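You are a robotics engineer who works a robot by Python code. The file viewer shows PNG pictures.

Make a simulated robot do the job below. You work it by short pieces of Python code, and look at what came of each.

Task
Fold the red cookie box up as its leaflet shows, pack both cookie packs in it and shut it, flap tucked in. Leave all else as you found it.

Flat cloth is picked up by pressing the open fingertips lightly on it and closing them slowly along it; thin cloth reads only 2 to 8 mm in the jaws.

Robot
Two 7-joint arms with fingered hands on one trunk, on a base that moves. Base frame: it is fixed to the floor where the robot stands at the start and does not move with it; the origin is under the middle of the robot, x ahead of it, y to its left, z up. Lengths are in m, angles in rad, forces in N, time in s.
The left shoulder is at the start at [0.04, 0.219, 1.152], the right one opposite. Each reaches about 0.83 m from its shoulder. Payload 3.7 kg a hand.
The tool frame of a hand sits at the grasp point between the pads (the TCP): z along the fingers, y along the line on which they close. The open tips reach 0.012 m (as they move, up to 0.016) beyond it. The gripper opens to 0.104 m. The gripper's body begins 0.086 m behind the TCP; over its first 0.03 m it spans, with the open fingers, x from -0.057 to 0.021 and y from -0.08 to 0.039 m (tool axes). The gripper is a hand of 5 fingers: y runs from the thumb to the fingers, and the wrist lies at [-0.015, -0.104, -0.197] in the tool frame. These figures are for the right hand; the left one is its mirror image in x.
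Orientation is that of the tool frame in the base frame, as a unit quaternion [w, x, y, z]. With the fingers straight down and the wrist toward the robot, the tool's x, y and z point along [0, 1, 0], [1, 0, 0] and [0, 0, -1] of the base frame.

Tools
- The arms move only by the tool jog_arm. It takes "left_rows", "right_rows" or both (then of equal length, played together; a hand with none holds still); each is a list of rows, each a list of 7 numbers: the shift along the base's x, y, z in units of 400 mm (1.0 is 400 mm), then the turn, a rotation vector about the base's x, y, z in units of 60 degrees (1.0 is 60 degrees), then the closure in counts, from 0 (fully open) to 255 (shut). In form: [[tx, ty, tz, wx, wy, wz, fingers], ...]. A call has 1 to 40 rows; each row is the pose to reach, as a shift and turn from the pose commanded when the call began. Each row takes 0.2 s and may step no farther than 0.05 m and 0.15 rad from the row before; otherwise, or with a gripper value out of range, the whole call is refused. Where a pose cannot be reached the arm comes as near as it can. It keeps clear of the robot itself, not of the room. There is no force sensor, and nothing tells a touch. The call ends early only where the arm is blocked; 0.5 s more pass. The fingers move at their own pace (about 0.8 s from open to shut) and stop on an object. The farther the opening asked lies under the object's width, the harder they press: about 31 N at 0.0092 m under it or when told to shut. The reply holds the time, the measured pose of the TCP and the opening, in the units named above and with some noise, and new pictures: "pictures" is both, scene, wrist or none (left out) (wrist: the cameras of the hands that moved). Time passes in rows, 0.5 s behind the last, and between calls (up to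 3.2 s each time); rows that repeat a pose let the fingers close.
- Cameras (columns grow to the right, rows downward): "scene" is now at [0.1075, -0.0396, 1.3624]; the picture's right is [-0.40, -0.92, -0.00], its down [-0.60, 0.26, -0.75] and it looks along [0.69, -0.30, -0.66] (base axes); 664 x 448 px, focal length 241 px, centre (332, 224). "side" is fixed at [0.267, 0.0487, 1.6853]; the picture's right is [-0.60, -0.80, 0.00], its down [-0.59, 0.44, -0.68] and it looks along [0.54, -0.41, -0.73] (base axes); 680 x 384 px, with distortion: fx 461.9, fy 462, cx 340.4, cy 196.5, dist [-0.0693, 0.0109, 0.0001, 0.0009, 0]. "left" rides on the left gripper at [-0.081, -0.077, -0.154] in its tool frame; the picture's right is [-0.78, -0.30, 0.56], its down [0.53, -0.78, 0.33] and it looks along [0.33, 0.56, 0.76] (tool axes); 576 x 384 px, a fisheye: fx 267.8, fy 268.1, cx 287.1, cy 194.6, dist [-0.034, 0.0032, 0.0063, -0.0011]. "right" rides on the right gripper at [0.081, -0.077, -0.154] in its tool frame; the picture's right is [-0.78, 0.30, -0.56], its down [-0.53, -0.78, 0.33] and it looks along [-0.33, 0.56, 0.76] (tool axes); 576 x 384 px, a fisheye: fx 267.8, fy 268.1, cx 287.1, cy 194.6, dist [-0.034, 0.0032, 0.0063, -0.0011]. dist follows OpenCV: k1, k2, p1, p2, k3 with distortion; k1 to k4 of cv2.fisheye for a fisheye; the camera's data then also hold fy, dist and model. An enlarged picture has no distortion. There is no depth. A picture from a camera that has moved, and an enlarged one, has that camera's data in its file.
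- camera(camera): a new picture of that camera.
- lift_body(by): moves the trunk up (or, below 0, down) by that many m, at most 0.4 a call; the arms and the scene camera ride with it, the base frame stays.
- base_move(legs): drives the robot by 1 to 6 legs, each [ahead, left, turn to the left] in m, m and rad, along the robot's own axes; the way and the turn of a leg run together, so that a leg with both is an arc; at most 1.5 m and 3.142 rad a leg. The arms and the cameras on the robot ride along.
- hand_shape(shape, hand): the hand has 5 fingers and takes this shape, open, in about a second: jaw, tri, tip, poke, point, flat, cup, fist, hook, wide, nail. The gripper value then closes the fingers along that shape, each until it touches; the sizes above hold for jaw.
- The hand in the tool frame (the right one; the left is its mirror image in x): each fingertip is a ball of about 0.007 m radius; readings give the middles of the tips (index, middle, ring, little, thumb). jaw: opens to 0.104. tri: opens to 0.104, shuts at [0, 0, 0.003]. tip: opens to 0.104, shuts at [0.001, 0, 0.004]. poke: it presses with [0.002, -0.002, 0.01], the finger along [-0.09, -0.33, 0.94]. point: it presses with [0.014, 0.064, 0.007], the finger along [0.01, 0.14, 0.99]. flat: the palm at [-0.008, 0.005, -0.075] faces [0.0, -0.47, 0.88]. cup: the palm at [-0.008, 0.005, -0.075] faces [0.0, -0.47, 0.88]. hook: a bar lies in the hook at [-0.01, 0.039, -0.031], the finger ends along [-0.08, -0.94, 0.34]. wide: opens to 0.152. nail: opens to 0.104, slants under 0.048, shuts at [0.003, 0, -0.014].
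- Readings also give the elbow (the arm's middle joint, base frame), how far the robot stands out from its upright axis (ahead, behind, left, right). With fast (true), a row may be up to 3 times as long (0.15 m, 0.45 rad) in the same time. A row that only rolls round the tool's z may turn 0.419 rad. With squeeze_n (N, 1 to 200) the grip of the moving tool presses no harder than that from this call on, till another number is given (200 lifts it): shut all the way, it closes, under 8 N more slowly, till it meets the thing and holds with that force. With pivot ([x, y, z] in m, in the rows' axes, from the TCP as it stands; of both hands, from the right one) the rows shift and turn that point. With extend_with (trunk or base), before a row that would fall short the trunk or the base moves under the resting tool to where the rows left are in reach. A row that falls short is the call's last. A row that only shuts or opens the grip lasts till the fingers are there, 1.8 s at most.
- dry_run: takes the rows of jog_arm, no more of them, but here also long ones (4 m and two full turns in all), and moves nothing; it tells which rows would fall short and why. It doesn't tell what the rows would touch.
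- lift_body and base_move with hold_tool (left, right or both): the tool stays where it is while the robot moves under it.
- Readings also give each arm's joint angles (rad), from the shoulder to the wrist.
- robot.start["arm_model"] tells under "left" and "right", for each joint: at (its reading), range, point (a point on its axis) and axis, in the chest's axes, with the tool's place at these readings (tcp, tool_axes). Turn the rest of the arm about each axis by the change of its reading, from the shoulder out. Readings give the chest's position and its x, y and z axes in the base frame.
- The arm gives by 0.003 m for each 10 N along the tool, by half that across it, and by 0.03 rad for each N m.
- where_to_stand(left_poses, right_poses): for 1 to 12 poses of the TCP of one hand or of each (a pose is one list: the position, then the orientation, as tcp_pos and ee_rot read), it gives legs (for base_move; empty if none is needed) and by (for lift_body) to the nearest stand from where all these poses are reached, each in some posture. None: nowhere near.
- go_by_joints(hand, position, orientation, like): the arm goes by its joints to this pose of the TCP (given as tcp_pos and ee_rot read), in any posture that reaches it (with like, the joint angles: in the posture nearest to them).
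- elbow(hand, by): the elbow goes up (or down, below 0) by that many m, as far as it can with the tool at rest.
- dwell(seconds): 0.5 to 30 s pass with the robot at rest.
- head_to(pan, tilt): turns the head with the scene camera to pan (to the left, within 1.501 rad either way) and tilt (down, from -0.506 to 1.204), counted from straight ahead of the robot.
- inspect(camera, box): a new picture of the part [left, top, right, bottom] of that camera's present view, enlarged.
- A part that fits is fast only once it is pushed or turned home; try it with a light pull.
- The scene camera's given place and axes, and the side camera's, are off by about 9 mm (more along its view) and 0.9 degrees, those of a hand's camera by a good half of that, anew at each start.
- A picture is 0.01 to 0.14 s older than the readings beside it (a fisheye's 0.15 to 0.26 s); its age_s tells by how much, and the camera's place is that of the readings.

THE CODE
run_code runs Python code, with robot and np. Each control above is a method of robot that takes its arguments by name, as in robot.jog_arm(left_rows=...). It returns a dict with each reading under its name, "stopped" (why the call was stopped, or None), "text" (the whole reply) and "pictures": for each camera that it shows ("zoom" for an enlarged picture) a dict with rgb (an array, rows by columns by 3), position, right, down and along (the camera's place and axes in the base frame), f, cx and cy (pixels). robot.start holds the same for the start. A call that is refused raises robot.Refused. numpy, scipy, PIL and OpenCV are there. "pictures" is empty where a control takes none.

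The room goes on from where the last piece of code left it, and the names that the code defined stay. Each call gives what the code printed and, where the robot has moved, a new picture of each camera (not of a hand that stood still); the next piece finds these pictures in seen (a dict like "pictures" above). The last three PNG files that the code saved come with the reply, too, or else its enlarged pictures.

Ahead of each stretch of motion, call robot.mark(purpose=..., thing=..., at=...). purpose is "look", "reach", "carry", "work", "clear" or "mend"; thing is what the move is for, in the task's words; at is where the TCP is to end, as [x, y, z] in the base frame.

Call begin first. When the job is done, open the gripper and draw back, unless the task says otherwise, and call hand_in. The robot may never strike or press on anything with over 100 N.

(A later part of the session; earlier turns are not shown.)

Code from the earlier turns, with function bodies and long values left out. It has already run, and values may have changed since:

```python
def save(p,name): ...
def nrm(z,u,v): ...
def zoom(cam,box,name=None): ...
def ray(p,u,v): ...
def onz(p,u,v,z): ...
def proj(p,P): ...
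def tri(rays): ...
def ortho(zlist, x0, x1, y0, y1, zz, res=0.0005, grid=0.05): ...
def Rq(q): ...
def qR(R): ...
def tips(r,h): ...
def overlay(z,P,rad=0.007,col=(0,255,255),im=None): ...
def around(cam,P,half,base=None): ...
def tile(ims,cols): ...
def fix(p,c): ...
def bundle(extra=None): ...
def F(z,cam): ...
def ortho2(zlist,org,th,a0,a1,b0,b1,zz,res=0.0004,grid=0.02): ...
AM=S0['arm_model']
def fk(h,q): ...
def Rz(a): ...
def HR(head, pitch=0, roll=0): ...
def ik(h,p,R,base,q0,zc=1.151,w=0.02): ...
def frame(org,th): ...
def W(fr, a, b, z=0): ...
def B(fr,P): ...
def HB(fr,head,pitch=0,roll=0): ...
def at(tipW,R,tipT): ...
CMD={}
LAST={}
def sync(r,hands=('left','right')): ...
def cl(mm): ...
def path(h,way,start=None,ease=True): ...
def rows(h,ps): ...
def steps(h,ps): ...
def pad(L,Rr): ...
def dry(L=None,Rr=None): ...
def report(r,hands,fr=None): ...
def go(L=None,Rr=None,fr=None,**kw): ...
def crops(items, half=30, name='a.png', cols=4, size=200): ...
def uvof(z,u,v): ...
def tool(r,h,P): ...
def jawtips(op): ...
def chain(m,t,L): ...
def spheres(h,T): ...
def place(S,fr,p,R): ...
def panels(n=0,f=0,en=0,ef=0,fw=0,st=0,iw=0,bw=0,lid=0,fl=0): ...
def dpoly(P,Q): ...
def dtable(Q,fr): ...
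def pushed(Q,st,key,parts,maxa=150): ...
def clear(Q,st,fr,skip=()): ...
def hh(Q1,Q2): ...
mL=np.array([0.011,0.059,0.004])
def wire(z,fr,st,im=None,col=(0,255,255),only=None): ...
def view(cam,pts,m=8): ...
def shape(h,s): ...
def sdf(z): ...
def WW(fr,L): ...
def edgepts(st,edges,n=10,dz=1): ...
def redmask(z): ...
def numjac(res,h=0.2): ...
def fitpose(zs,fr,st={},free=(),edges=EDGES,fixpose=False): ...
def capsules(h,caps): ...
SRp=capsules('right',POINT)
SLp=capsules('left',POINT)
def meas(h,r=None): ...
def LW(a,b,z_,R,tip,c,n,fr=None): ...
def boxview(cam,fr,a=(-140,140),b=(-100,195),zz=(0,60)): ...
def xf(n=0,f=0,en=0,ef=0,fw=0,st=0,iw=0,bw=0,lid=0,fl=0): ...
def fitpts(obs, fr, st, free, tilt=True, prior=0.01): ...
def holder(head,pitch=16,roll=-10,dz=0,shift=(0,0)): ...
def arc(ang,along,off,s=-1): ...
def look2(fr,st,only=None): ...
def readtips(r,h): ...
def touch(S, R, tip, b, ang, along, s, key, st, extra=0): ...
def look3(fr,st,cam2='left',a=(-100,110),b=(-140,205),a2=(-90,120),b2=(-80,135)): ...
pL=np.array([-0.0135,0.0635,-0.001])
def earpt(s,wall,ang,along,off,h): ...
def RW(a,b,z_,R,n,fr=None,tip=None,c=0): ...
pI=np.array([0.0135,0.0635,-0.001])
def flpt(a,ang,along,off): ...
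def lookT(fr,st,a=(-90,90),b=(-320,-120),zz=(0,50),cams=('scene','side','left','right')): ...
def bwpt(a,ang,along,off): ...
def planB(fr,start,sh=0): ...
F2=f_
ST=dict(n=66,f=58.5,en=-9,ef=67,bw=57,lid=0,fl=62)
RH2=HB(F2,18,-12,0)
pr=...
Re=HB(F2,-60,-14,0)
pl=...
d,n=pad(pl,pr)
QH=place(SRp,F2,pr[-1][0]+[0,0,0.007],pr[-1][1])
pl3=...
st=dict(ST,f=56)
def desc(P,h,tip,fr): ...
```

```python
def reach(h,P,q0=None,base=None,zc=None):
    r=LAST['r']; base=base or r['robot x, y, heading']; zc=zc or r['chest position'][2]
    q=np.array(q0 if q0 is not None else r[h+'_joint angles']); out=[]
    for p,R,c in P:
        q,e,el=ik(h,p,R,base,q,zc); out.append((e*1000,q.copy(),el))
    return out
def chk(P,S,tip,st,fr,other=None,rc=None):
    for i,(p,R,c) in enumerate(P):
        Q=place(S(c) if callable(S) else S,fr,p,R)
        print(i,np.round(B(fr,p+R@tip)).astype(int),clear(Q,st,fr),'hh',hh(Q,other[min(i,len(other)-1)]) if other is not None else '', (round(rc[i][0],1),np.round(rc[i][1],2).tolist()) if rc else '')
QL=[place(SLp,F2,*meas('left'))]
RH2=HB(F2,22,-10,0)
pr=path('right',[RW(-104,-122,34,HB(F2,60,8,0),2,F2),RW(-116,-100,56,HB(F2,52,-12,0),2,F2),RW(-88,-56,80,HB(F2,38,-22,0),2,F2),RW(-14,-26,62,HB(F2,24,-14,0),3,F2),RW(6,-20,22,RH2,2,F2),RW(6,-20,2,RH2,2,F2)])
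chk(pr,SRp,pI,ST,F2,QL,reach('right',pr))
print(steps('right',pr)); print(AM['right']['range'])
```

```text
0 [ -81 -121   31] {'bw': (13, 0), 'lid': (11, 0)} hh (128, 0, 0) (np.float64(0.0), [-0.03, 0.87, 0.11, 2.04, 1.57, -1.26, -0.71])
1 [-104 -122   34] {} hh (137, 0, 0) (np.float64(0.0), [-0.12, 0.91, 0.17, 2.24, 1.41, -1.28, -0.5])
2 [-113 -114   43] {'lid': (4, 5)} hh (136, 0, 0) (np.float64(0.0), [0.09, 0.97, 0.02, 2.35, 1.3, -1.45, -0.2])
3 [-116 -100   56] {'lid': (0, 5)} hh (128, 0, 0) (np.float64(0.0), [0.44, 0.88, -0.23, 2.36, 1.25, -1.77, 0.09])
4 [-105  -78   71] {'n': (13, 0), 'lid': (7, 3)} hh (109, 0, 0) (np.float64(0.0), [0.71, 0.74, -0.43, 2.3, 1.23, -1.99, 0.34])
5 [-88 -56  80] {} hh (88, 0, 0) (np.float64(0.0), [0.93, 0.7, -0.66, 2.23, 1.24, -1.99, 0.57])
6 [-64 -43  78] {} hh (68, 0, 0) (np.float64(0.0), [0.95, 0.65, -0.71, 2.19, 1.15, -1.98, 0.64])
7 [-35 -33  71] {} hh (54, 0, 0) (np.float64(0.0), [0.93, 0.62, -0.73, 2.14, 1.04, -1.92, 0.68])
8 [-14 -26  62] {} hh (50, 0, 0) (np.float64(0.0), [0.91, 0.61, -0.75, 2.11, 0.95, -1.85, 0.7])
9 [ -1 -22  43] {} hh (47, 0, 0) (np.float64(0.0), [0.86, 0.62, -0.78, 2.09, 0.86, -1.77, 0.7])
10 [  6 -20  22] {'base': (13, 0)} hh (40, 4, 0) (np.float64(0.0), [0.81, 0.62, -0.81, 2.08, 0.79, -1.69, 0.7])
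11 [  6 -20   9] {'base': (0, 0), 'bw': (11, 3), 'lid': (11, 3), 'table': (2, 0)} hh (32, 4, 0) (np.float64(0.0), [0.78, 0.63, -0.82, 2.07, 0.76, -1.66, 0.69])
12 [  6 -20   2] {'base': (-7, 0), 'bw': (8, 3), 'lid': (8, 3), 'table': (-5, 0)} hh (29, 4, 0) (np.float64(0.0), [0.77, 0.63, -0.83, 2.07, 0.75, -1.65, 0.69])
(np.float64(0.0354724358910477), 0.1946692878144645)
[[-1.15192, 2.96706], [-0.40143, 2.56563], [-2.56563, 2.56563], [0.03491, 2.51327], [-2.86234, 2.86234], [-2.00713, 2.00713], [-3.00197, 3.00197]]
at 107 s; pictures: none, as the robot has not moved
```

```python
RH2=HB(F2,14,-8,0)
pr=path('right',[RW(-110,-122,34,HB(F2,60,10,0),2,F2),RW(-126,-92,54,HB(F2,52,-6,0),3,F2),RW(-88,-46,76,HB(F2,38,-16,0),3,F2),RW(-14,-24,60,HB(F2,20,-12,0),3,F2),RW(6,-18,22,RH2,2,F2),RW(6,-18,2,RH2,2,F2)])
chk(pr,SRp,pI,ST,F2,QL,reach('right',pr))
r=dry(None,pr)
```

```text
0 [ -84 -122   31] {'bw': (13, 0), 'lid': (12, 0)} hh (129, 0, 0) (np.float64(0.0), [-0.05, 0.86, 0.12, 2.05, 1.57, -1.26, -0.71])
1 [-110 -122   34] {} hh (140, 0, 0) (np.float64(0.0), [-0.18, 0.88, 0.23, 2.25, 1.43, -1.26, -0.54])
2 [-119 -116   39] {} hh (140, 0, 0) (np.float64(0.0), [-0.14, 0.92, 0.19, 2.35, 1.33, -1.32, -0.35])
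3 [-125 -105   47] {'lid': (11, 5)} hh (135, 0, 0) (np.float64(0.0), [0.04, 0.95, 0.04, 2.41, 1.27, -1.45, -0.13])
4 [-126  -92   54] {'lid': (11, 5)} hh (126, 0, 0) (np.float64(0.0), [0.27, 0.91, -0.12, 2.44, 1.23, -1.62, 0.06])
5 [-119  -77   63] {'n': (12, 0)} hh (113, 0, 0) (np.float64(0.0), [0.48, 0.82, -0.28, 2.42, 1.19, -1.8, 0.23])
6 [-105  -60   72] {'n': (13, 0)} hh (96, 0, 0) (np.float64(0.0), [0.66, 0.7, -0.41, 2.36, 1.15, -1.95, 0.39])
7 [-88 -46  76] {} hh (78, 0, 0) (np.float64(0.0), [0.78, 0.65, -0.54, 2.31, 1.11, -1.99, 0.52])
8 [-64 -36  74] {} hh (61, 0, 0) (np.float64(0.0), [0.82, 0.61, -0.6, 2.25, 1.02, -1.99, 0.6])
9 [-35 -29  68] {} hh (49, 0, 0) (np.float64(0.0), [0.83, 0.57, -0.64, 2.19, 0.92, -1.96, 0.67])
10 [-14 -24  60] {} hh (47, 0, 0) (np.float64(0.0), [0.82, 0.54, -0.67, 2.15, 0.82, -1.93, 0.72])
11 [ -1 -20  42] {} hh (45, 0, 0) (np.float64(0.0), [0.78, 0.53, -0.72, 2.14, 0.71, -1.87, 0.77])
12 [  6 -18  22] {'base': (13, 0)} hh (32, 4, 0) (np.float64(0.0), [0.73, 0.53, -0.75, 2.13, 0.62, -1.8, 0.79])
13 [  6 -18   9] {'base': (0, 0), 'bw': (14, 3), 'table': (2, 0)} hh (25, 4, 0) (np.float64(0.0), [0.7, 0.54, -0.76, 2.12, 0.6, -1.77, 0.79])
14 [  6 -18   2] {'base': (-7, 0), 'bw': (11, 3), 'lid': (13, 3), 'table': (-5, 0)} hh (21, 4, 0) (np.float64(0.0), [0.69, 0.54, -0.77, 2.11, 0.59, -1.75, 0.79])
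right rows 15 max step [0.032 0.127]
every row is in reach
right fingertips at the last pose, as now bent (base frame): [[0.679, 0.033, 0.862], [0.624, -0.002, 0.929], [0.624, -0.017, 0.933], [0.627, -0.029, 0.938], [0.652, 0.032, 0.893]]
at 107 s; pictures: scene, side
```

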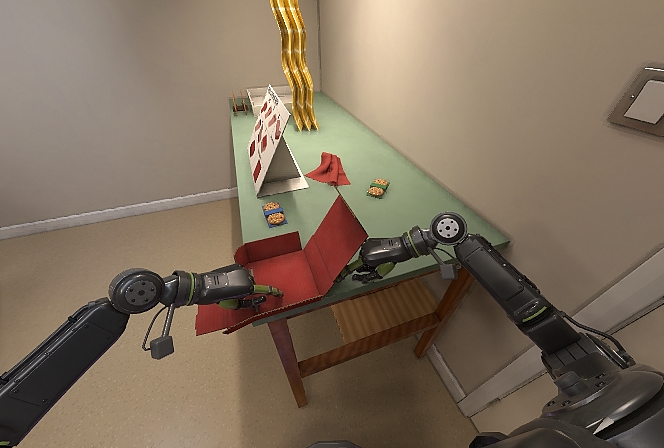

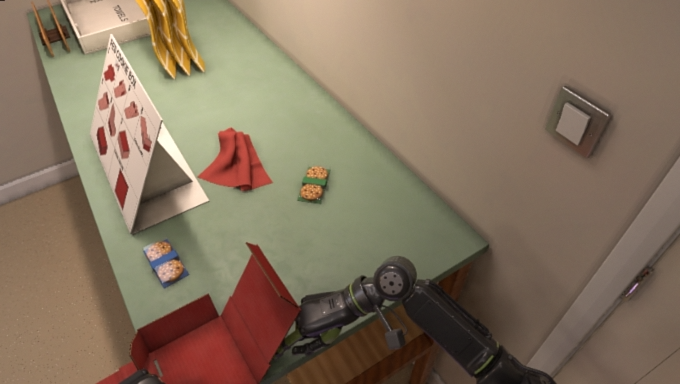

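```python
RLh=HB(F2,-90,8,4)
pl=path('left',[LW(-41,12,16,CMD['left'][1],pL,0,1,F2),LW(-16,26,28,HB(F2,-87,11,6),pL,0,2,F2),LW(12,38,18,RLh,pL,0,2,F2),LW(12,38,2,RLh,pL,0,2,F2)])
chk(pl,SLp,pL,ST,F2,None,reach('left',pl))
QLh=[place(SLp,F2,at(W(F2,12,38,9),RLh,pL),RLh)]
RN=HB(F2,42,-8,0)
bN=34
pr=path('right',[RW(-112,-120,34,HB(F2,62,10,0),2,F2),RW(-134,-80,44,HB(F2,56,-2,0),3,F2),RW(-132,0,46,HB(F2,46,-8,0),3,F2),RW(-114,bN,42,RN,2,F2)])
chk(pr,SRp,pI,ST,F2,QLh,reach('right',pr))
angs=[80,95,110,125,140,152]
pw=[(lambda az:(at(W(F2,az[0],bN,az[1]),RN,pI),RN,0))(arc(a_,46,8)) for a_ in angs+[168]]
rc=reach('right',pr+pw)[len(pr):]
for a_,x,c in zip(angs+[168],pw,rc):
    Q=place(SRp,F2,x[0],x[1]); s=dict(ST,n=a_); print(a_,np.round(B(F2,x[0]+x[1]@pI)),clear(Q,s,F2),hh(Q,QLh[0]),clear(QLh[0],s,F2),np.round(c[1],2))
r=dry(pl,pr+pw)
```

```text
0 [-41  12  16] {'base': (7, 0), 'table': (9, 0)} hh  (np.float64(0.0), [0.88, 0.55, -1.02, 1.7, 1.48, -0.99, -0.79])
1 [-32  18  25] {} hh  (np.float64(0.0), [0.93, 0.54, -1.01, 1.65, 1.52, -1.04, -0.81])
2 [-16  26  28] {'ef': (11, 3)} hh  (np.float64(0.0), [0.98, 0.5, -1.01, 1.55, 1.57, -1.11, -0.87])
3 [ 1 34 24] {'base': (15, 0), 'ef': (-8, 3)} hh  (np.float64(0.0), [1.02, 0.45, -1.01, 1.41, 1.61, -1.18, -0.95])
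4 [12 38 18] {'base': (9, 0), 'ef': (-10, 3), 'table': (11, 0)} hh  (np.float64(0.0), [1.05, 0.42, -1.02, 1.32, 1.63, -1.22, -1.01])
5 [12 38  9] {'base': (0, 0), 'ef': (-10, 3), 'table': (2, 0)} hh  (np.float64(0.0), [1.04, 0.41, -1.02, 1.31, 1.63, -1.21, -1.03])
6 [12 38  2] {'base': (-7, 0), 'ef': (-10, 2), 'fw': (12, 4), 'table': (-5, 0)} hh  (np.float64(0.0), [1.03, 0.41, -1.02, 1.3, 1.62, -1.2, -1.04])
0 [ -85 -121   31] {'bw': (13, 0), 'lid': (12, 0)} hh (174, 0, 0) (np.float64(0.0), [-0.04, 0.87, 0.12, 2.04, 1.58, -1.26, -0.72])
1 [-112 -120   34] {} hh (189, 0, 0) (np.float64(0.0), [-0.16, 0.89, 0.21, 2.23, 1.46, -1.27, -0.57])
2 [-123 -113   38] {} hh (191, 0, 0) (np.float64(0.0), [-0.14, 0.92, 0.18, 2.33, 1.37, -1.31, -0.41])
3 [-131  -98   42] {'lid': (15, 5)} hh (186, 0, 0) (np.float64(0.0), [-0.02, 0.94, 0.07, 2.4, 1.29, -1.39, -0.22])
4 [-134  -80   44] {} hh (177, 0, 0) (np.float64(0.0), [0.14, 0.91, -0.08, 2.45, 1.21, -1.51, -0.05])
5 [-134  -56   45] {} hh (162, 0, 0) (np.float64(0.0), [0.31, 0.81, -0.24, 2.48, 1.11, -1.65, 0.12])
6 [-133  -26   46] {} hh (146, 0, 0) (np.float64(0.0), [0.45, 0.68, -0.41, 2.49, 0.99, -1.79, 0.29])
7 [-132    0   46] {} hh (137, 0, 0) (np.float64(0.0), [0.53, 0.57, -0.53, 2.48, 0.89, -1.89, 0.4])
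8 [-123   22   44] {'n': (10, 0)} hh (121, 0, 4) (np.float64(0.0), [0.57, 0.49, -0.61, 2.44, 0.8, -1.92, 0.47])
9 [-114   34   42] {'n': (1, 0)} hh (107, 0, 4) (np.float64(0.0), [0.59, 0.45, -0.65, 2.4, 0.75, -1.93, 0.49])
80 [-97.  34.  45.] {'n': (-2, 0)} (93, 0, 4) {'base': (0, 0), 'ef': (-10, 3), 'table': (2, 0)} [ 0.62  0.44 -0.63  2.35  0.77 -1.91  0.45]
95 [-85.  34.  48.] {'n': (0, 0)} (83, 0, 0) {'base': (0, 0), 'ef': (-10, 3), 'table': (2, 0)} [ 0.64  0.44 -0.62  2.31  0.78 -1.9   0.43]
110 [-73.  34.  47.] {'n': (0, 0)} (72, 0, 0) {'base': (0, 0), 'ef': (-10, 3), 'table': (2, 0)} [ 0.65  0.44 -0.62  2.27  0.78 -1.88  0.41]
125 [-62.  34.  43.] {'n': (0, 0)} (60, 0, 0) {'base': (0, 0), 'ef': (-10, 3), 'table': (2, 0)} [ 0.66  0.44 -0.62  2.22  0.78 -1.85  0.38]
140 [-51.  34.  37.] {'n': (0, 0)} (49, 0, 0) {'base': (0, 0), 'ef': (-10, 3), 'table': (2, 0)} [ 0.66  0.44 -0.62  2.18  0.77 -1.82  0.35]
152 [-45.  34.  30.] {'n': (0, 0)} (42, 0, 0) {'base': (0, 0), 'ef': (-10, 3), 'table': (2, 0)} [ 0.65  0.44 -0.63  2.16  0.76 -1.79  0.33]
168 [-38.  34.  18.] {'base': (9, 0), 'n': (0, 0), 'table': (11, 0)} (35, 0, 0) {'base': (0, 0), 'ef': (-10, 3), 'table': (2, 0)} [ 0.63  0.45 -0.64  2.13  0.74 -1.75  0.3 ]
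left rows 17 max step [0.02  0.049]
right rows 17 max step [0.032 0.113]
every row is in reach
left fingertips at the last pose, as now bent (base frame): [[0.691, 0.088, 0.861], [0.717, 0.164, 0.911], [0.731, 0.167, 0.916], [0.744, 0.167, 0.92], [0.689, 0.124, 0.883]]
right fingertips at the last pose, as now bent (base frame): [[0.639, 0.087, 0.878], [0.606, 0.03, 0.945], [0.613, 0.017, 0.949], [0.621, 0.008, 0.954], [0.615, 0.073, 0.909]]
at 107 s; pictures: scene, side
```

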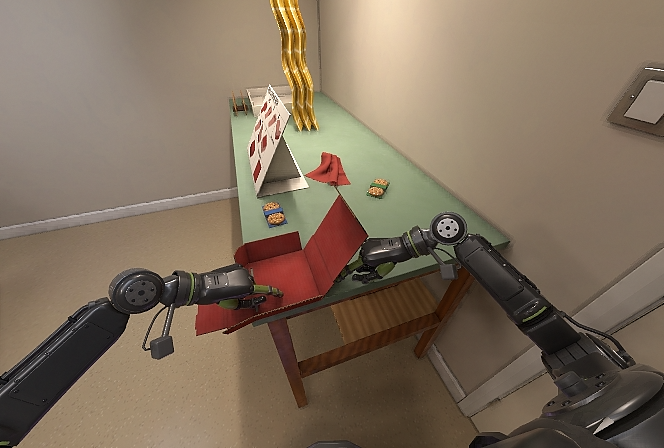

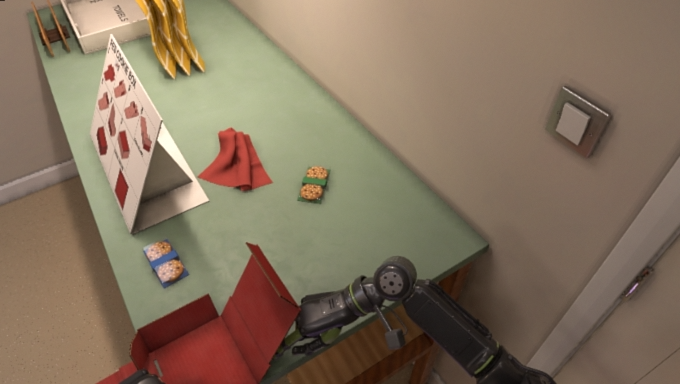

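```python
def earW(s,wall,ang,along,off,h): return earpt(s,wall,ang,along,off,h)
es=[(100,-9),(98,20),(94,50),(92,80),(88,110),(84,135),(82,150)]
QE=[place(SRp,F2,at(W(F2,*earpt(-1,w,e,46,8,30)),RN,pI),RN) for w,e in es]
for (w,e),Q in zip(es,QE): print(w,e,np.round(earpt(-1,w,e,46,8,30)),clear(Q,dict(ST,n=w,en=e),F2))
QW=[place(SRp,F2,x[0],x[1]) for x in pw]
def SRj(op): return spheres('right',jawtips(op))
def thumbT(op): return jawtips(op)[4]/1000
RK=HB(F2,10,20,0)
QK=place(SRj(92),F2,at(W(F2,-2,-28,10),RK,thumbT(92)),RK)
print(clear(QK,dict(ST,n=88,en=80,f=78),F2), np.round(B(F2,at(W(F2,-2,-28,10),RK,thumbT(92))+jawtips(92)@RK.T/1000)))
res=[]
for a_ in (-8,-2,4):
  for b_ in (30,40):
    for hd in (-80,-90,-100):
      for pt in (0,6,12):
        for ro in (0,6,12):
            R=HB(F2,hd,pt,ro); Q=place(SLp,F2,at(W(F2,a_,b_,9),R,pL),R)
            P=panels(**ST); c1=dpoly(P['ef'],Q).min()
            c2=min(hh(Q,q)[0] for q in (QW[-1],QE[2],QE[3],QE[4])); c3=hh(Q,QK)[0]
            res.append((min(c1,c2,c3),c1,c2,c3,a_,b_,hd,pt,ro))
res.sort(reverse=True)
for x in res[:14]: print(np.round(x))
```

```text
100 -9 [-91. 114.  33.] {'en': (0, 0)}
98 20 [-69. 116.  30.] {'n': (1, 1), 'en': (0, 0)}
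94 50 [-49. 106.  29.] {'n': (2, 1), 'en': (-1, 0)}
92 80 [-37.  86.  29.] {'n': (4, 4), 'en': (-3, 4)}
88 110 [-37.  62.  33.] {'n': (8, 4), 'en': (-1, 0)}
84 135 [-47.  43.  35.] {'n': (7, 4), 'en': (0, 0)}
82 150 [-56.  34.  35.] {'n': (2, 4), 'en': (0, 0)}
{'base': (0, 4), 'f': (-8, 0), 'table': (2, 4)} [[ 96.  -5.  45.]
 [ 99. -21.  45.]
 [101. -38.  49.]
 [ 96. -54.  64.]
 [ -2. -28.  10.]]
[  -2.   -2.   -1.   54.   -8.   40. -100.    0.   12.]
[  -3.   -1.   -3.   44.   -8.   30. -100.    0.   12.]
[ -3.  -3.   0.  44.   4.  30. -90.   0.  12.]
[ -4.  -3.  -4.  54.   4.  40. -80.  12.  12.]
[ -4.  -4.  -4.  44.  -2.  30. -90.   6.  12.]
[ -4.  -4.  -2.  54.   4.  40. -80.  12.   6.]
[ -4.  -4.  -3.  54.  -8.  40. -90.  12.  12.]
[ -5.  -1.  -5.  54.  -2.  40. -90.   0.  12.]
[ -5.  -4.  -5.  53.  -2.  40. -80.  12.   0.]
[ -5.  -5.  -2.  44.  -2.  30. -90.   0.   6.]
[ -5.  -5.  -2.  54.  -2.  40. -90.   6.  12.]
[  -5.   -5.    3.   44.   -2.   30. -100.    0.   12.]
[ -6.  -6.   1.  54.   4.  40. -80.  12.   0.]
[  -6.   -6.    1.   44.   -8.   30. -100.    0.    6.]
at 107 s; pictures: none, as the robot has not moved
```

```python
for hd,pt,ro in [(20,-16,0),(10,-16,0),(0,-16,0),(10,-16,8),(20,-12,8)]:
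    RE=HB(F2,hd,pt,ro)
    QE=[place(SRp,F2,at(W(F2,*earpt(-1,w,e,46,8,38)),RE,pI),RE) for w,e in es]
    print(hd,pt,ro,[clear(Q,dict(ST,n=w,en=e),F2) for (w,e),Q in zip(es,QE)])
    res=[]
    for a_ in (-2,4,10):
      for b_ in (40,52):
        for hd_ in (-78,-90):
          for pt_ in (4,14):
            for ro_ in (0,8):
                R=HB(F2,hd_,pt_,ro_); Q=place(SLp,F2,at(W(F2,a_,b_,9),R,pL),R)
                P=panels(**ST); c1=dpoly(P['ef'],Q).min()
                c2=min(hh(Q,q) for q in (QE[2],QE[3],QE[4]))
                res.append((min(c1,c2[0]),c1,*c2,a_,b_,hd_,pt_,ro_))
    res.sort(reverse=True)
    for x in res[:3]: print('   ',np.round(x))
```

```text
20 -16 0 [{'en': (-1, 0)}, {'en': (-1, 0)}, {'n': (8, 1), 'en': (-1, 0)}, {'en': (0, 0)}, {'en': (0, 0)}, {'en': (0, 0)}, {'n': (12, 4), 'en': (0, 0)}]
    [  7.   8.   7.   4.   0.   4.  52. -78.  14.   0.]
    [  7.   7.   9.   4.   0.  10.  52. -78.  14.   8.]
    [  7.   7.  12.   4.   0.  10.  52. -78.  14.   0.]
10 -16 0 [{'en': (0, 0)}, {'en': (-1, 0)}, {'n': (9, 1), 'en': (-1, 0)}, {'n': (12, 1), 'en': (-1, 0)}, {'en': (0, 0)}, {'en': (0, 0)}, {'n': (12, 4), 'en': (0, 0)}]
    [  7.   8.   7.   4.   0.   4.  52. -78.  14.   0.]
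    [  7.   7.   9.   4.   0.  10.  52. -78.  14.   8.]
    [  7.   7.  11.   4.   0.  10.  52. -78.  14.   0.]
0 -16 0 [{'en': (0, 0)}, {'en': (-1, 0)}, {'n': (13, 1), 'en': (-2, 0)}, {'n': (10, 1), 'en': (-1, 0)}, {'n': (14, 1), 'en': (0, 0)}, {'n': (14, 1), 'en': (0, 0)}, {'n': (12, 4), 'en': (0, 0)}]
    [  7.   8.   7.   4.   0.   4.  52. -78.  14.   0.]
    [  7.   7.   9.   4.   0.  10.  52. -78.  14.   8.]
    [  7.   7.  11.   4.   0.  10.  52. -78.  14.   0.]
10 -16 8 [{'en': (-1, 0)}, {'en': (-2, 0)}, {'n': (4, 1), 'en': (-3, 0)}, {'n': (9, 1), 'en': (-2, 0)}, {'n': (14, 1), 'en': (-1, 0)}, {'n': (12, 1), 'en': (0, 0)}, {'n': (11, 1), 'en': (0, 0)}]
    [  7.   8.   7.   4.   0.   4.  52. -78.  14.   0.]
    [  7.   7.   9.   4.   0.  10.  52. -78.  14.   8.]
    [  7.   7.  11.   4.   0.  10.  52. -78.  14.   0.]
20 -12 8 [{'en': (0, 0)}, {'n': (12, 3), 'en': (-1, 0)}, {'n': (2, 1), 'en': (-2, 0)}, {'n': (10, 1), 'en': (-2, 0)}, {'n': (14, 1), 'en': (-1, 0)}, {'n': (12, 1), 'en': (0, 0)}, {'n': (9, 1), 'en': (0, 0)}]
    [  7.   8.   7.   4.   0.   4.  52. -78.  14.   0.]
    [  7.   7.   9.   4.   0.  10.  52. -78.  14.   8.]
    [  7.   7.  12.   4.   0.  10.  52. -78.  14.   0.]
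at 107 s; pictures: none, as the robot has not moved
```

```python
RLh=HB(F2,-80,12,2)
pl=path('left',[LW(-41,12,15,CMD['left'][1],pL,0,1,F2),LW(-26,40,26,HB(F2,-83,13,6),pL,0,2,F2),LW(10,50,18,RLh,pL,0,2,F2),LW(10,50,2,RLh,pL,0,2,F2)])
chk(pl,SLp,pL,ST,F2,None,reach('left',pl))
QLh=[place(SLp,F2,at(W(F2,10,50,9),RLh,pL),RLh)]
RN=HB(F2,30,-10,0)
bN=46
pr=path('right',[RW(-112,-120,34,HB(F2,62,10,0),2,F2),RW(-132,-76,44,HB(F2,57,-3,0),3,F2),RW(-130,8,48,HB(F2,44,-10,0),3,F2),RW(-113,bN,43,RN,2,F2)])
chk(pr,SRp,pI,ST,F2,QLh,reach('right',pr))
pw=[(lambda az:(at(W(F2,az[0],bN,az[1]),RN,pI),RN,0))(arc(a_,46,8)) for a_ in angs+[168]]
rc=reach('right',pr+pw)[len(pr):]
for a_,x,c in zip(angs+[168],pw,rc):
    Q=place(SRp,F2,x[0],x[1]); s=dict(ST,n=a_); print(a_,np.round(B(F2,x[0]+x[1]@pI)),clear(Q,s,F2),hh(Q,QLh[0]),clear(QLh[0],s,F2),np.round(c[1],2))
r=dry(pl,pr+pw)
```

```text
0 [-41  12  15] {'base': (6, 0), 'table': (8, 0)} hh  (np.float64(0.0), [0.88, 0.55, -1.02, 1.7, 1.48, -0.99, -0.79])
1 [-36  25  23] {'base': (14, 0)} hh  (np.float64(0.0), [0.9, 0.57, -1.0, 1.69, 1.51, -1.01, -0.79])
2 [-26  40  26] {} hh  (np.float64(0.0), [0.91, 0.59, -0.99, 1.66, 1.55, -1.04, -0.8])
3 [-5 47 23] {'base': (14, 0), 'ef': (6, 3)} hh  (np.float64(0.0), [0.94, 0.55, -0.98, 1.56, 1.58, -1.07, -0.82])
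4 [10 50 18] {'base': (9, 0), 'ef': (4, 2), 'table': (11, 0)} hh  (np.float64(0.0), [0.96, 0.53, -0.98, 1.48, 1.6, -1.09, -0.84])
5 [10 50  9] {'base': (0, 0), 'ef': (3, 2), 'fw': (14, 1), 'table': (2, 0)} hh  (np.float64(0.0), [0.94, 0.52, -0.99, 1.46, 1.59, -1.08, -0.85])
6 [10 50  2] {'base': (-7, 0), 'ef': (2, 3), 'fw': (8, 1), 'st': (12, 1), 'iw': (14, 1), 'table': (-5, 0)} hh  (np.float64(0.0), [0.93, 0.52, -0.99, 1.45, 1.59, -1.07, -0.87])
0 [ -85 -121   31] {'bw': (13, 0), 'lid': (12, 0)} hh (184, 0, 0) (np.float64(0.0), [-0.04, 0.86, 0.12, 2.04, 1.58, -1.26, -0.72])
1 [-112 -120   34] {} hh (198, 0, 0) (np.float64(0.0), [-0.16, 0.89, 0.21, 2.23, 1.46, -1.27, -0.57])
2 [-121 -112   38] {} hh (197, 0, 0) (np.float64(0.0), [-0.12, 0.92, 0.17, 2.33, 1.37, -1.31, -0.41])
3 [-128  -95   41] {'lid': (11, 5)} hh (190, 0, 0) (np.float64(0.0), [0.03, 0.94, 0.03, 2.39, 1.29, -1.41, -0.22])
4 [-132  -76   44] {} hh (179, 0, 0) (np.float64(0.0), [0.2, 0.89, -0.13, 2.43, 1.21, -1.54, -0.05])
5 [-133  -51   46] {} hh (164, 0, 0) (np.float64(0.0), [0.36, 0.79, -0.29, 2.46, 1.11, -1.69, 0.13])
6 [-132  -20   48] {} hh (147, 0, 0) (np.float64(0.0), [0.5, 0.65, -0.45, 2.47, 0.99, -1.84, 0.31])
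7 [-130    8   48] {} hh (133, 0, 4) (np.float64(0.0), [0.59, 0.52, -0.58, 2.46, 0.88, -1.96, 0.47])
8 [-121   33   45] {'n': (8, 0)} hh (110, 0, 4) (np.float64(0.0), [0.69, 0.45, -0.75, 2.43, 0.77, -1.99, 0.71])
9 [-113   46   43] {'n': (0, 0)} hh (97, 0, 4) (np.float64(0.0), [0.76, 0.43, -0.87, 2.4, 0.73, -1.99, 0.87])
80 [-97.  46.  45.] {'n': (-3, 0)} (84, 0, 4) {'base': (0, 0), 'ef': (3, 2), 'fw': (15, 1), 'table': (2, 0)} [ 0.78  0.43 -0.85  2.35  0.74 -1.96  0.83]
95 [-85.  46.  48.] {'n': (0, 0)} (75, 0, 4) {'base': (0, 0), 'ef': (3, 2), 'fw': (15, 1), 'table': (2, 0)} [ 0.79  0.44 -0.84  2.31  0.75 -1.94  0.81]
110 [-73.  46.  47.] {'n': (0, 0)} (66, 0, 4) {'base': (0, 0), 'ef': (3, 2), 'fw': (15, 1), 'table': (2, 0)} [ 0.8   0.44 -0.83  2.27  0.76 -1.92  0.78]
125 [-62.  46.  43.] {'n': (0, 0)} (57, 0, 0) {'base': (0, 0), 'ef': (3, 2), 'fw': (15, 1), 'table': (2, 0)} [ 0.8   0.44 -0.83  2.23  0.75 -1.89  0.75]
140 [-51.  46.  37.] {'n': (0, 0)} (46, 0, 0) {'base': (0, 0), 'ef': (3, 2), 'fw': (15, 1), 'table': (2, 0)} [ 0.8   0.45 -0.84  2.19  0.74 -1.85  0.72]
152 [-45.  46.  30.] {'n': (0, 0)} (39, 0, 0) {'base': (0, 0), 'en': (11, 4), 'ef': (3, 2), 'fw': (15, 1), 'table': (2, 0)} [ 0.79  0.45 -0.84  2.16  0.73 -1.82  0.7 ]
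168 [-38.  46.  18.] {'base': (9, 0), 'n': (0, 0), 'table': (11, 0)} (32, 0, 0) {'base': (0, 0), 'en': (12, 4), 'ef': (3, 2), 'fw': (15, 1), 'table': (2, 0)} [ 0.78  0.46 -0.85  2.14  0.71 -1.78  0.68]
left rows 17 max step [0.02  0.053]
right rows 17 max step [0.034 0.146]
every row is in reach
left fingertips at the last pose, as now bent (base frame): [[0.69, 0.1, 0.861], [0.704, 0.183, 0.904], [0.717, 0.188, 0.909], [0.73, 0.19, 0.912], [0.682, 0.137, 0.881]]
right fingertips at the last pose, as now bent (base frame): [[0.639, 0.099, 0.878], [0.598, 0.052, 0.947], [0.602, 0.037, 0.952], [0.609, 0.027, 0.957], [0.614, 0.091, 0.91]]
at 107 s; pictures: scene, side
```

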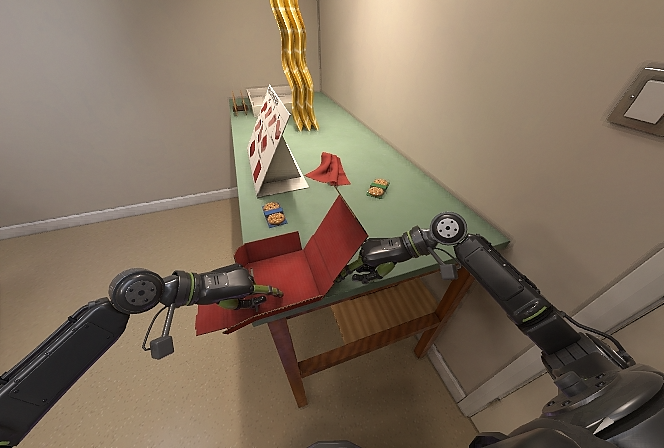

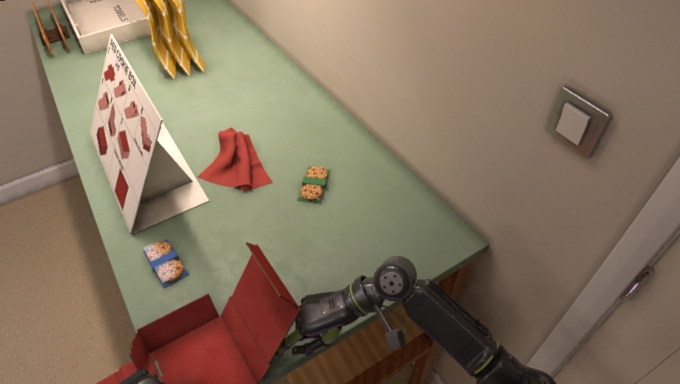

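```python
pl=path('left',[LW(-41,12,18,CMD['left'][1],pL,0,1,F2),LW(-28,40,27,HB(F2,-83,13,6),pL,0,3,F2),LW(8,51,18,RLh,pL,0,3,F2),LW(8,51,2,RLh,pL,0,2,F2)])
pr=path('right',[RW(-112,-120,34,HB(F2,62,10,0),2,F2),RW(-133,-76,44,HB(F2,57,-2,0),3,F2),RW(-130,8,48,HB(F2,44,-9,0),3,F2),RW(-117,bN,43,RN,3,F2)])
robot.mark(purpose='reach',thing='near side wall of the red cookie box',at=pr[-1][0].tolist())
r=go(pl,pr,F2)
zs=lookT(F2,ST,a=(-130,130),b=(-100,150),zz=(0,60))
```

```text
["left joints allow a turn about the tool's z of: [2.269, -3.491]", "right joints allow a turn about the tool's z of: [2.269, -4.189]"]
left tcp [0.6964 0.1651 0.8529] err mm [0.3 1.  5. ] rot err deg [-1.4 -0.2  0.1] w 0.0001 q [ 0.92  0.54 -0.96  1.48  1.61 -1.07 -0.87] elb [0.46 0.49 0.99]
  tips(box mm) [[7.9, 51.4, 7.8], [16.0, 137.0, 47.4], [28.9, 143.5, 53.1], [40.9, 146.1, 56.8], [-3.1, 89.5, 26.3]]
right tcp [0.5129 0.0638 0.9125] err mm [-0.6 -0.8 -0.2] rot err deg [ 0.1 -0.2  0.1] w 0.0001 q [ 0.87  0.49 -0.99  2.42  0.8  -1.91  0.99] elb [ 0.46 -0.23  0.98]
  tips(box mm) [[-118.8, 45.6, 41.5], [-157.8, -5.4, 111.3], [-152.3, -19.8, 115.3], [-145.2, -29.2, 120.8], [-144.0, 36.2, 74.7]]
at 110 s; pictures: scene, right, left, side, a.png, b.png
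```

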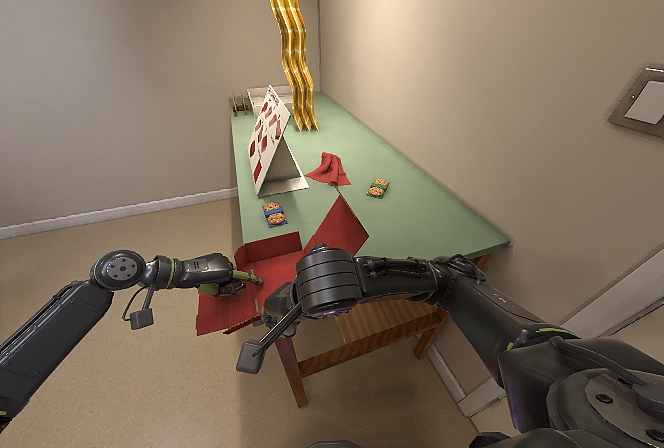

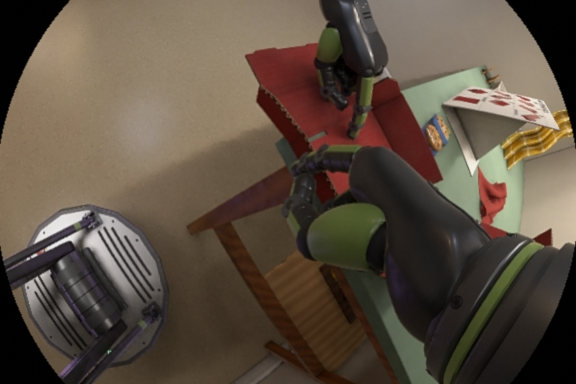

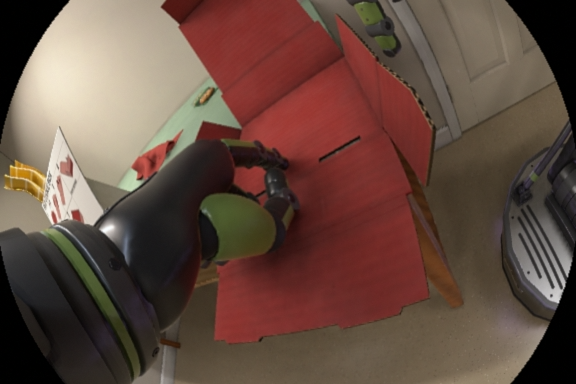

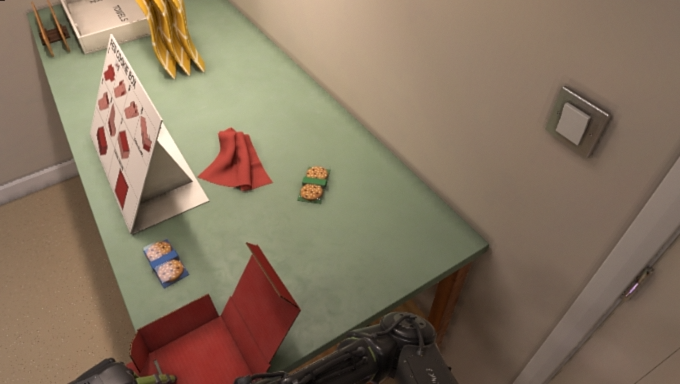

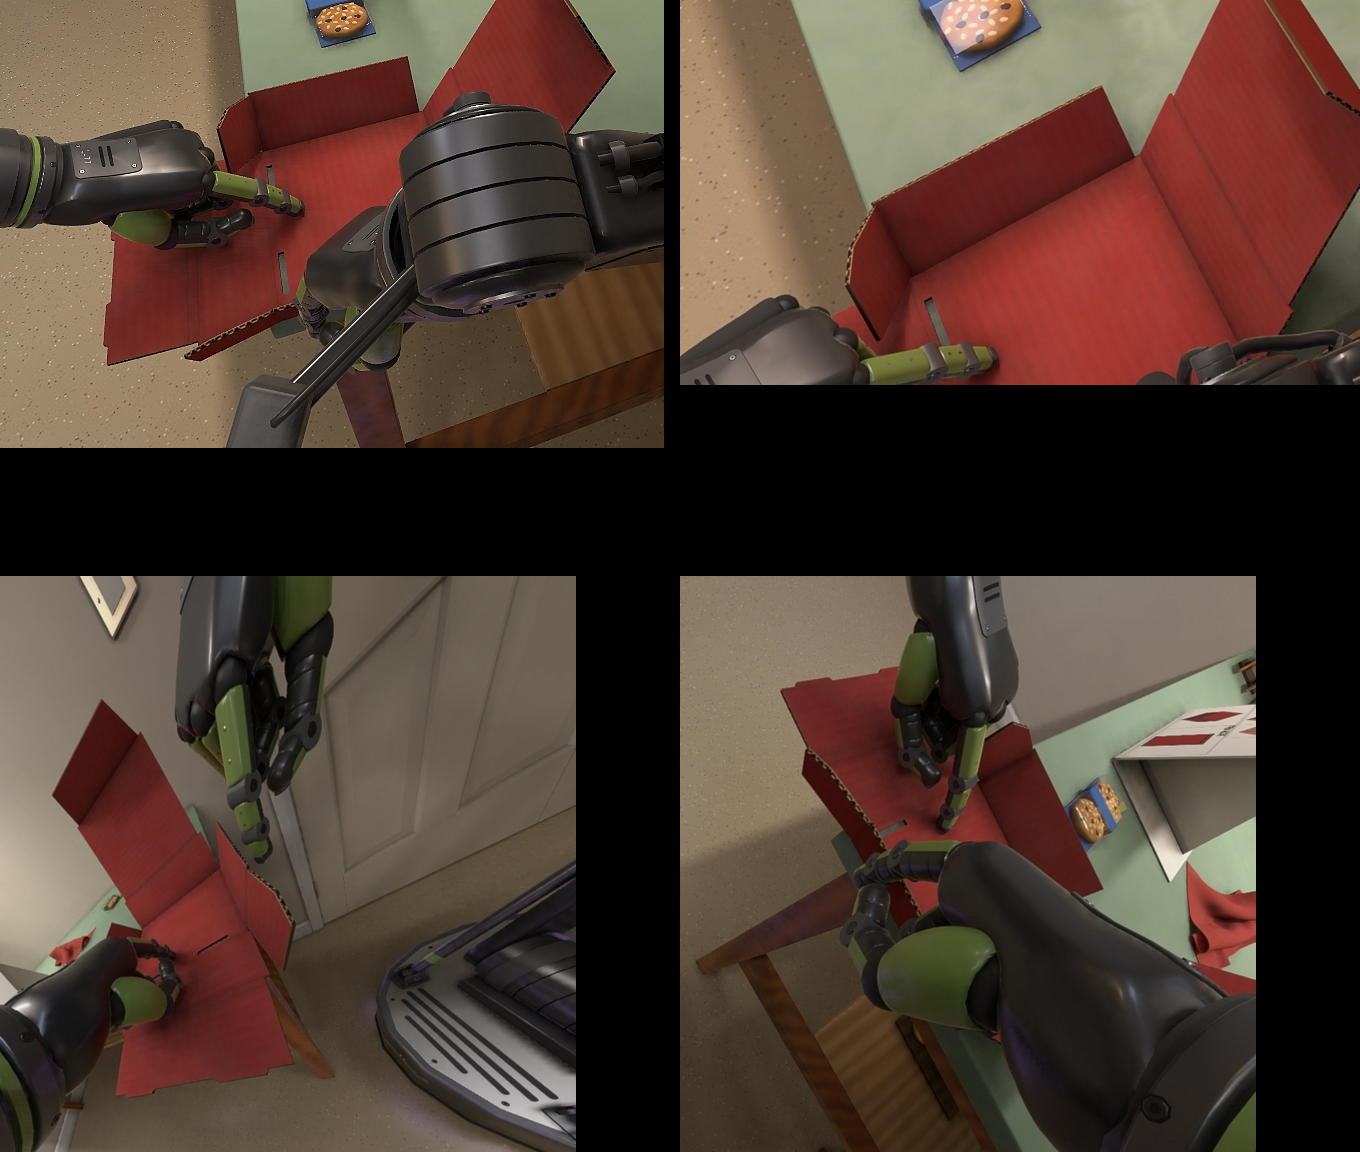

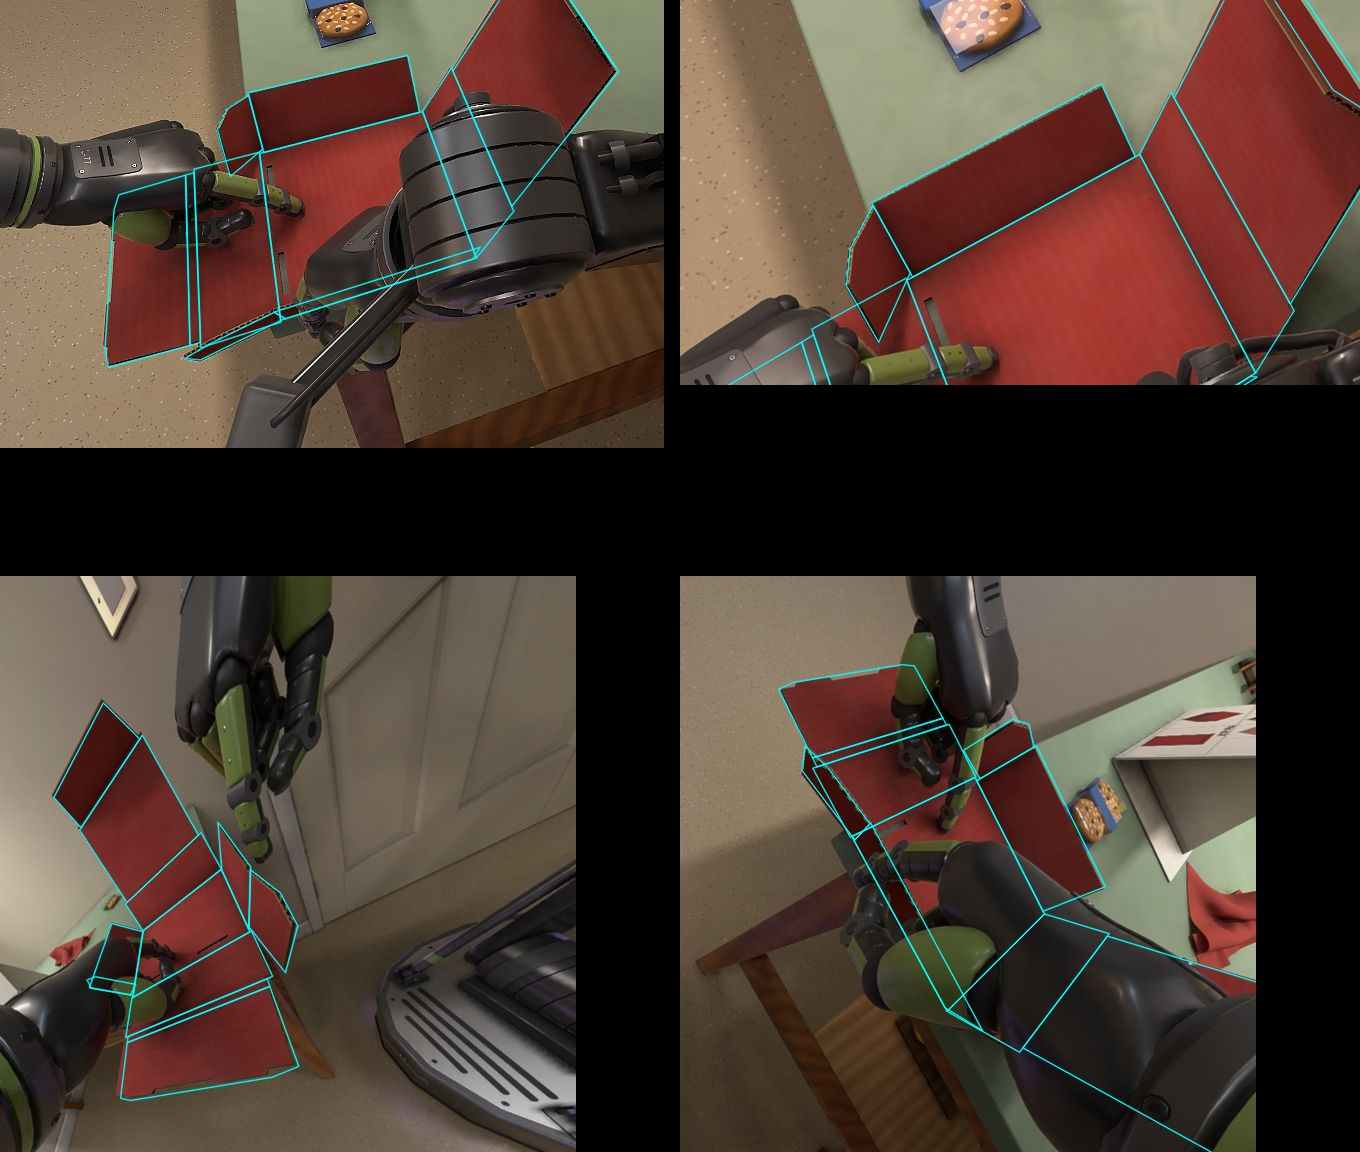

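```python
bN=50
def wallpts(angs,along=47,off=8): return [(lambda az:(at(W(F2,az[0],bN,az[1]),RN,pI),RN,0))(arc(a_,along,off)) for a_ in angs]
pw=wallpts([66,80,94,108,121,133,144,155])
pl=path('left',[LW(8,51,0,RLh,pL,0,1,F2)])
robot.mark(purpose='work',thing='near side wall of the red cookie box',at=pw[-1][0].tolist())
r=go(pl,pw,F2)
print(np.round(arc(155,47,8),1))
zs=lookT(F2,dict(ST,n=155),a=(-100,100),b=(-80,140),zz=(0,60))
```

```text
["left joints allow a turn about the tool's z of: [2.269, -3.491]", "right joints allow a turn about the tool's z of: [2.094, -3.665]"]
left tcp [0.6957 0.1641 0.8518] err mm [-0.4  0.   5.9] rot err deg [-1.6 -0.3  0.2] w 0.096 q [ 0.91  0.54 -0.96  1.48  1.61 -1.06 -0.88] elb [0.46 0.49 0.99]
  tips(box mm) [[9.0, 52.0, 6.5], [15.2, 136.0, 46.2], [28.1, 142.6, 52.0], [40.0, 145.2, 55.7], [-3.8, 88.5, 25.2]]
right tcp [0.5846 0.0641 0.903 ] err mm [-3.8  0.5  5.2] rot err deg [ 0.9 -1.   0.8] w 0.0961 q [ 1.    0.57 -1.08  2.18  0.85 -1.65  0.87] elb [ 0.47 -0.25  1.01]
  tips(box mm) [[-53.5, 49.7, 32.8], [-86.9, -1.0, 101.8], [-81.3, -15.4, 105.6], [-74.1, -24.8, 111.1], [-73.2, 41.2, 66.0]]
[-42.3  28.1]
at 112 s; pictures: scene, right, left, side, a.png, b.png
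```

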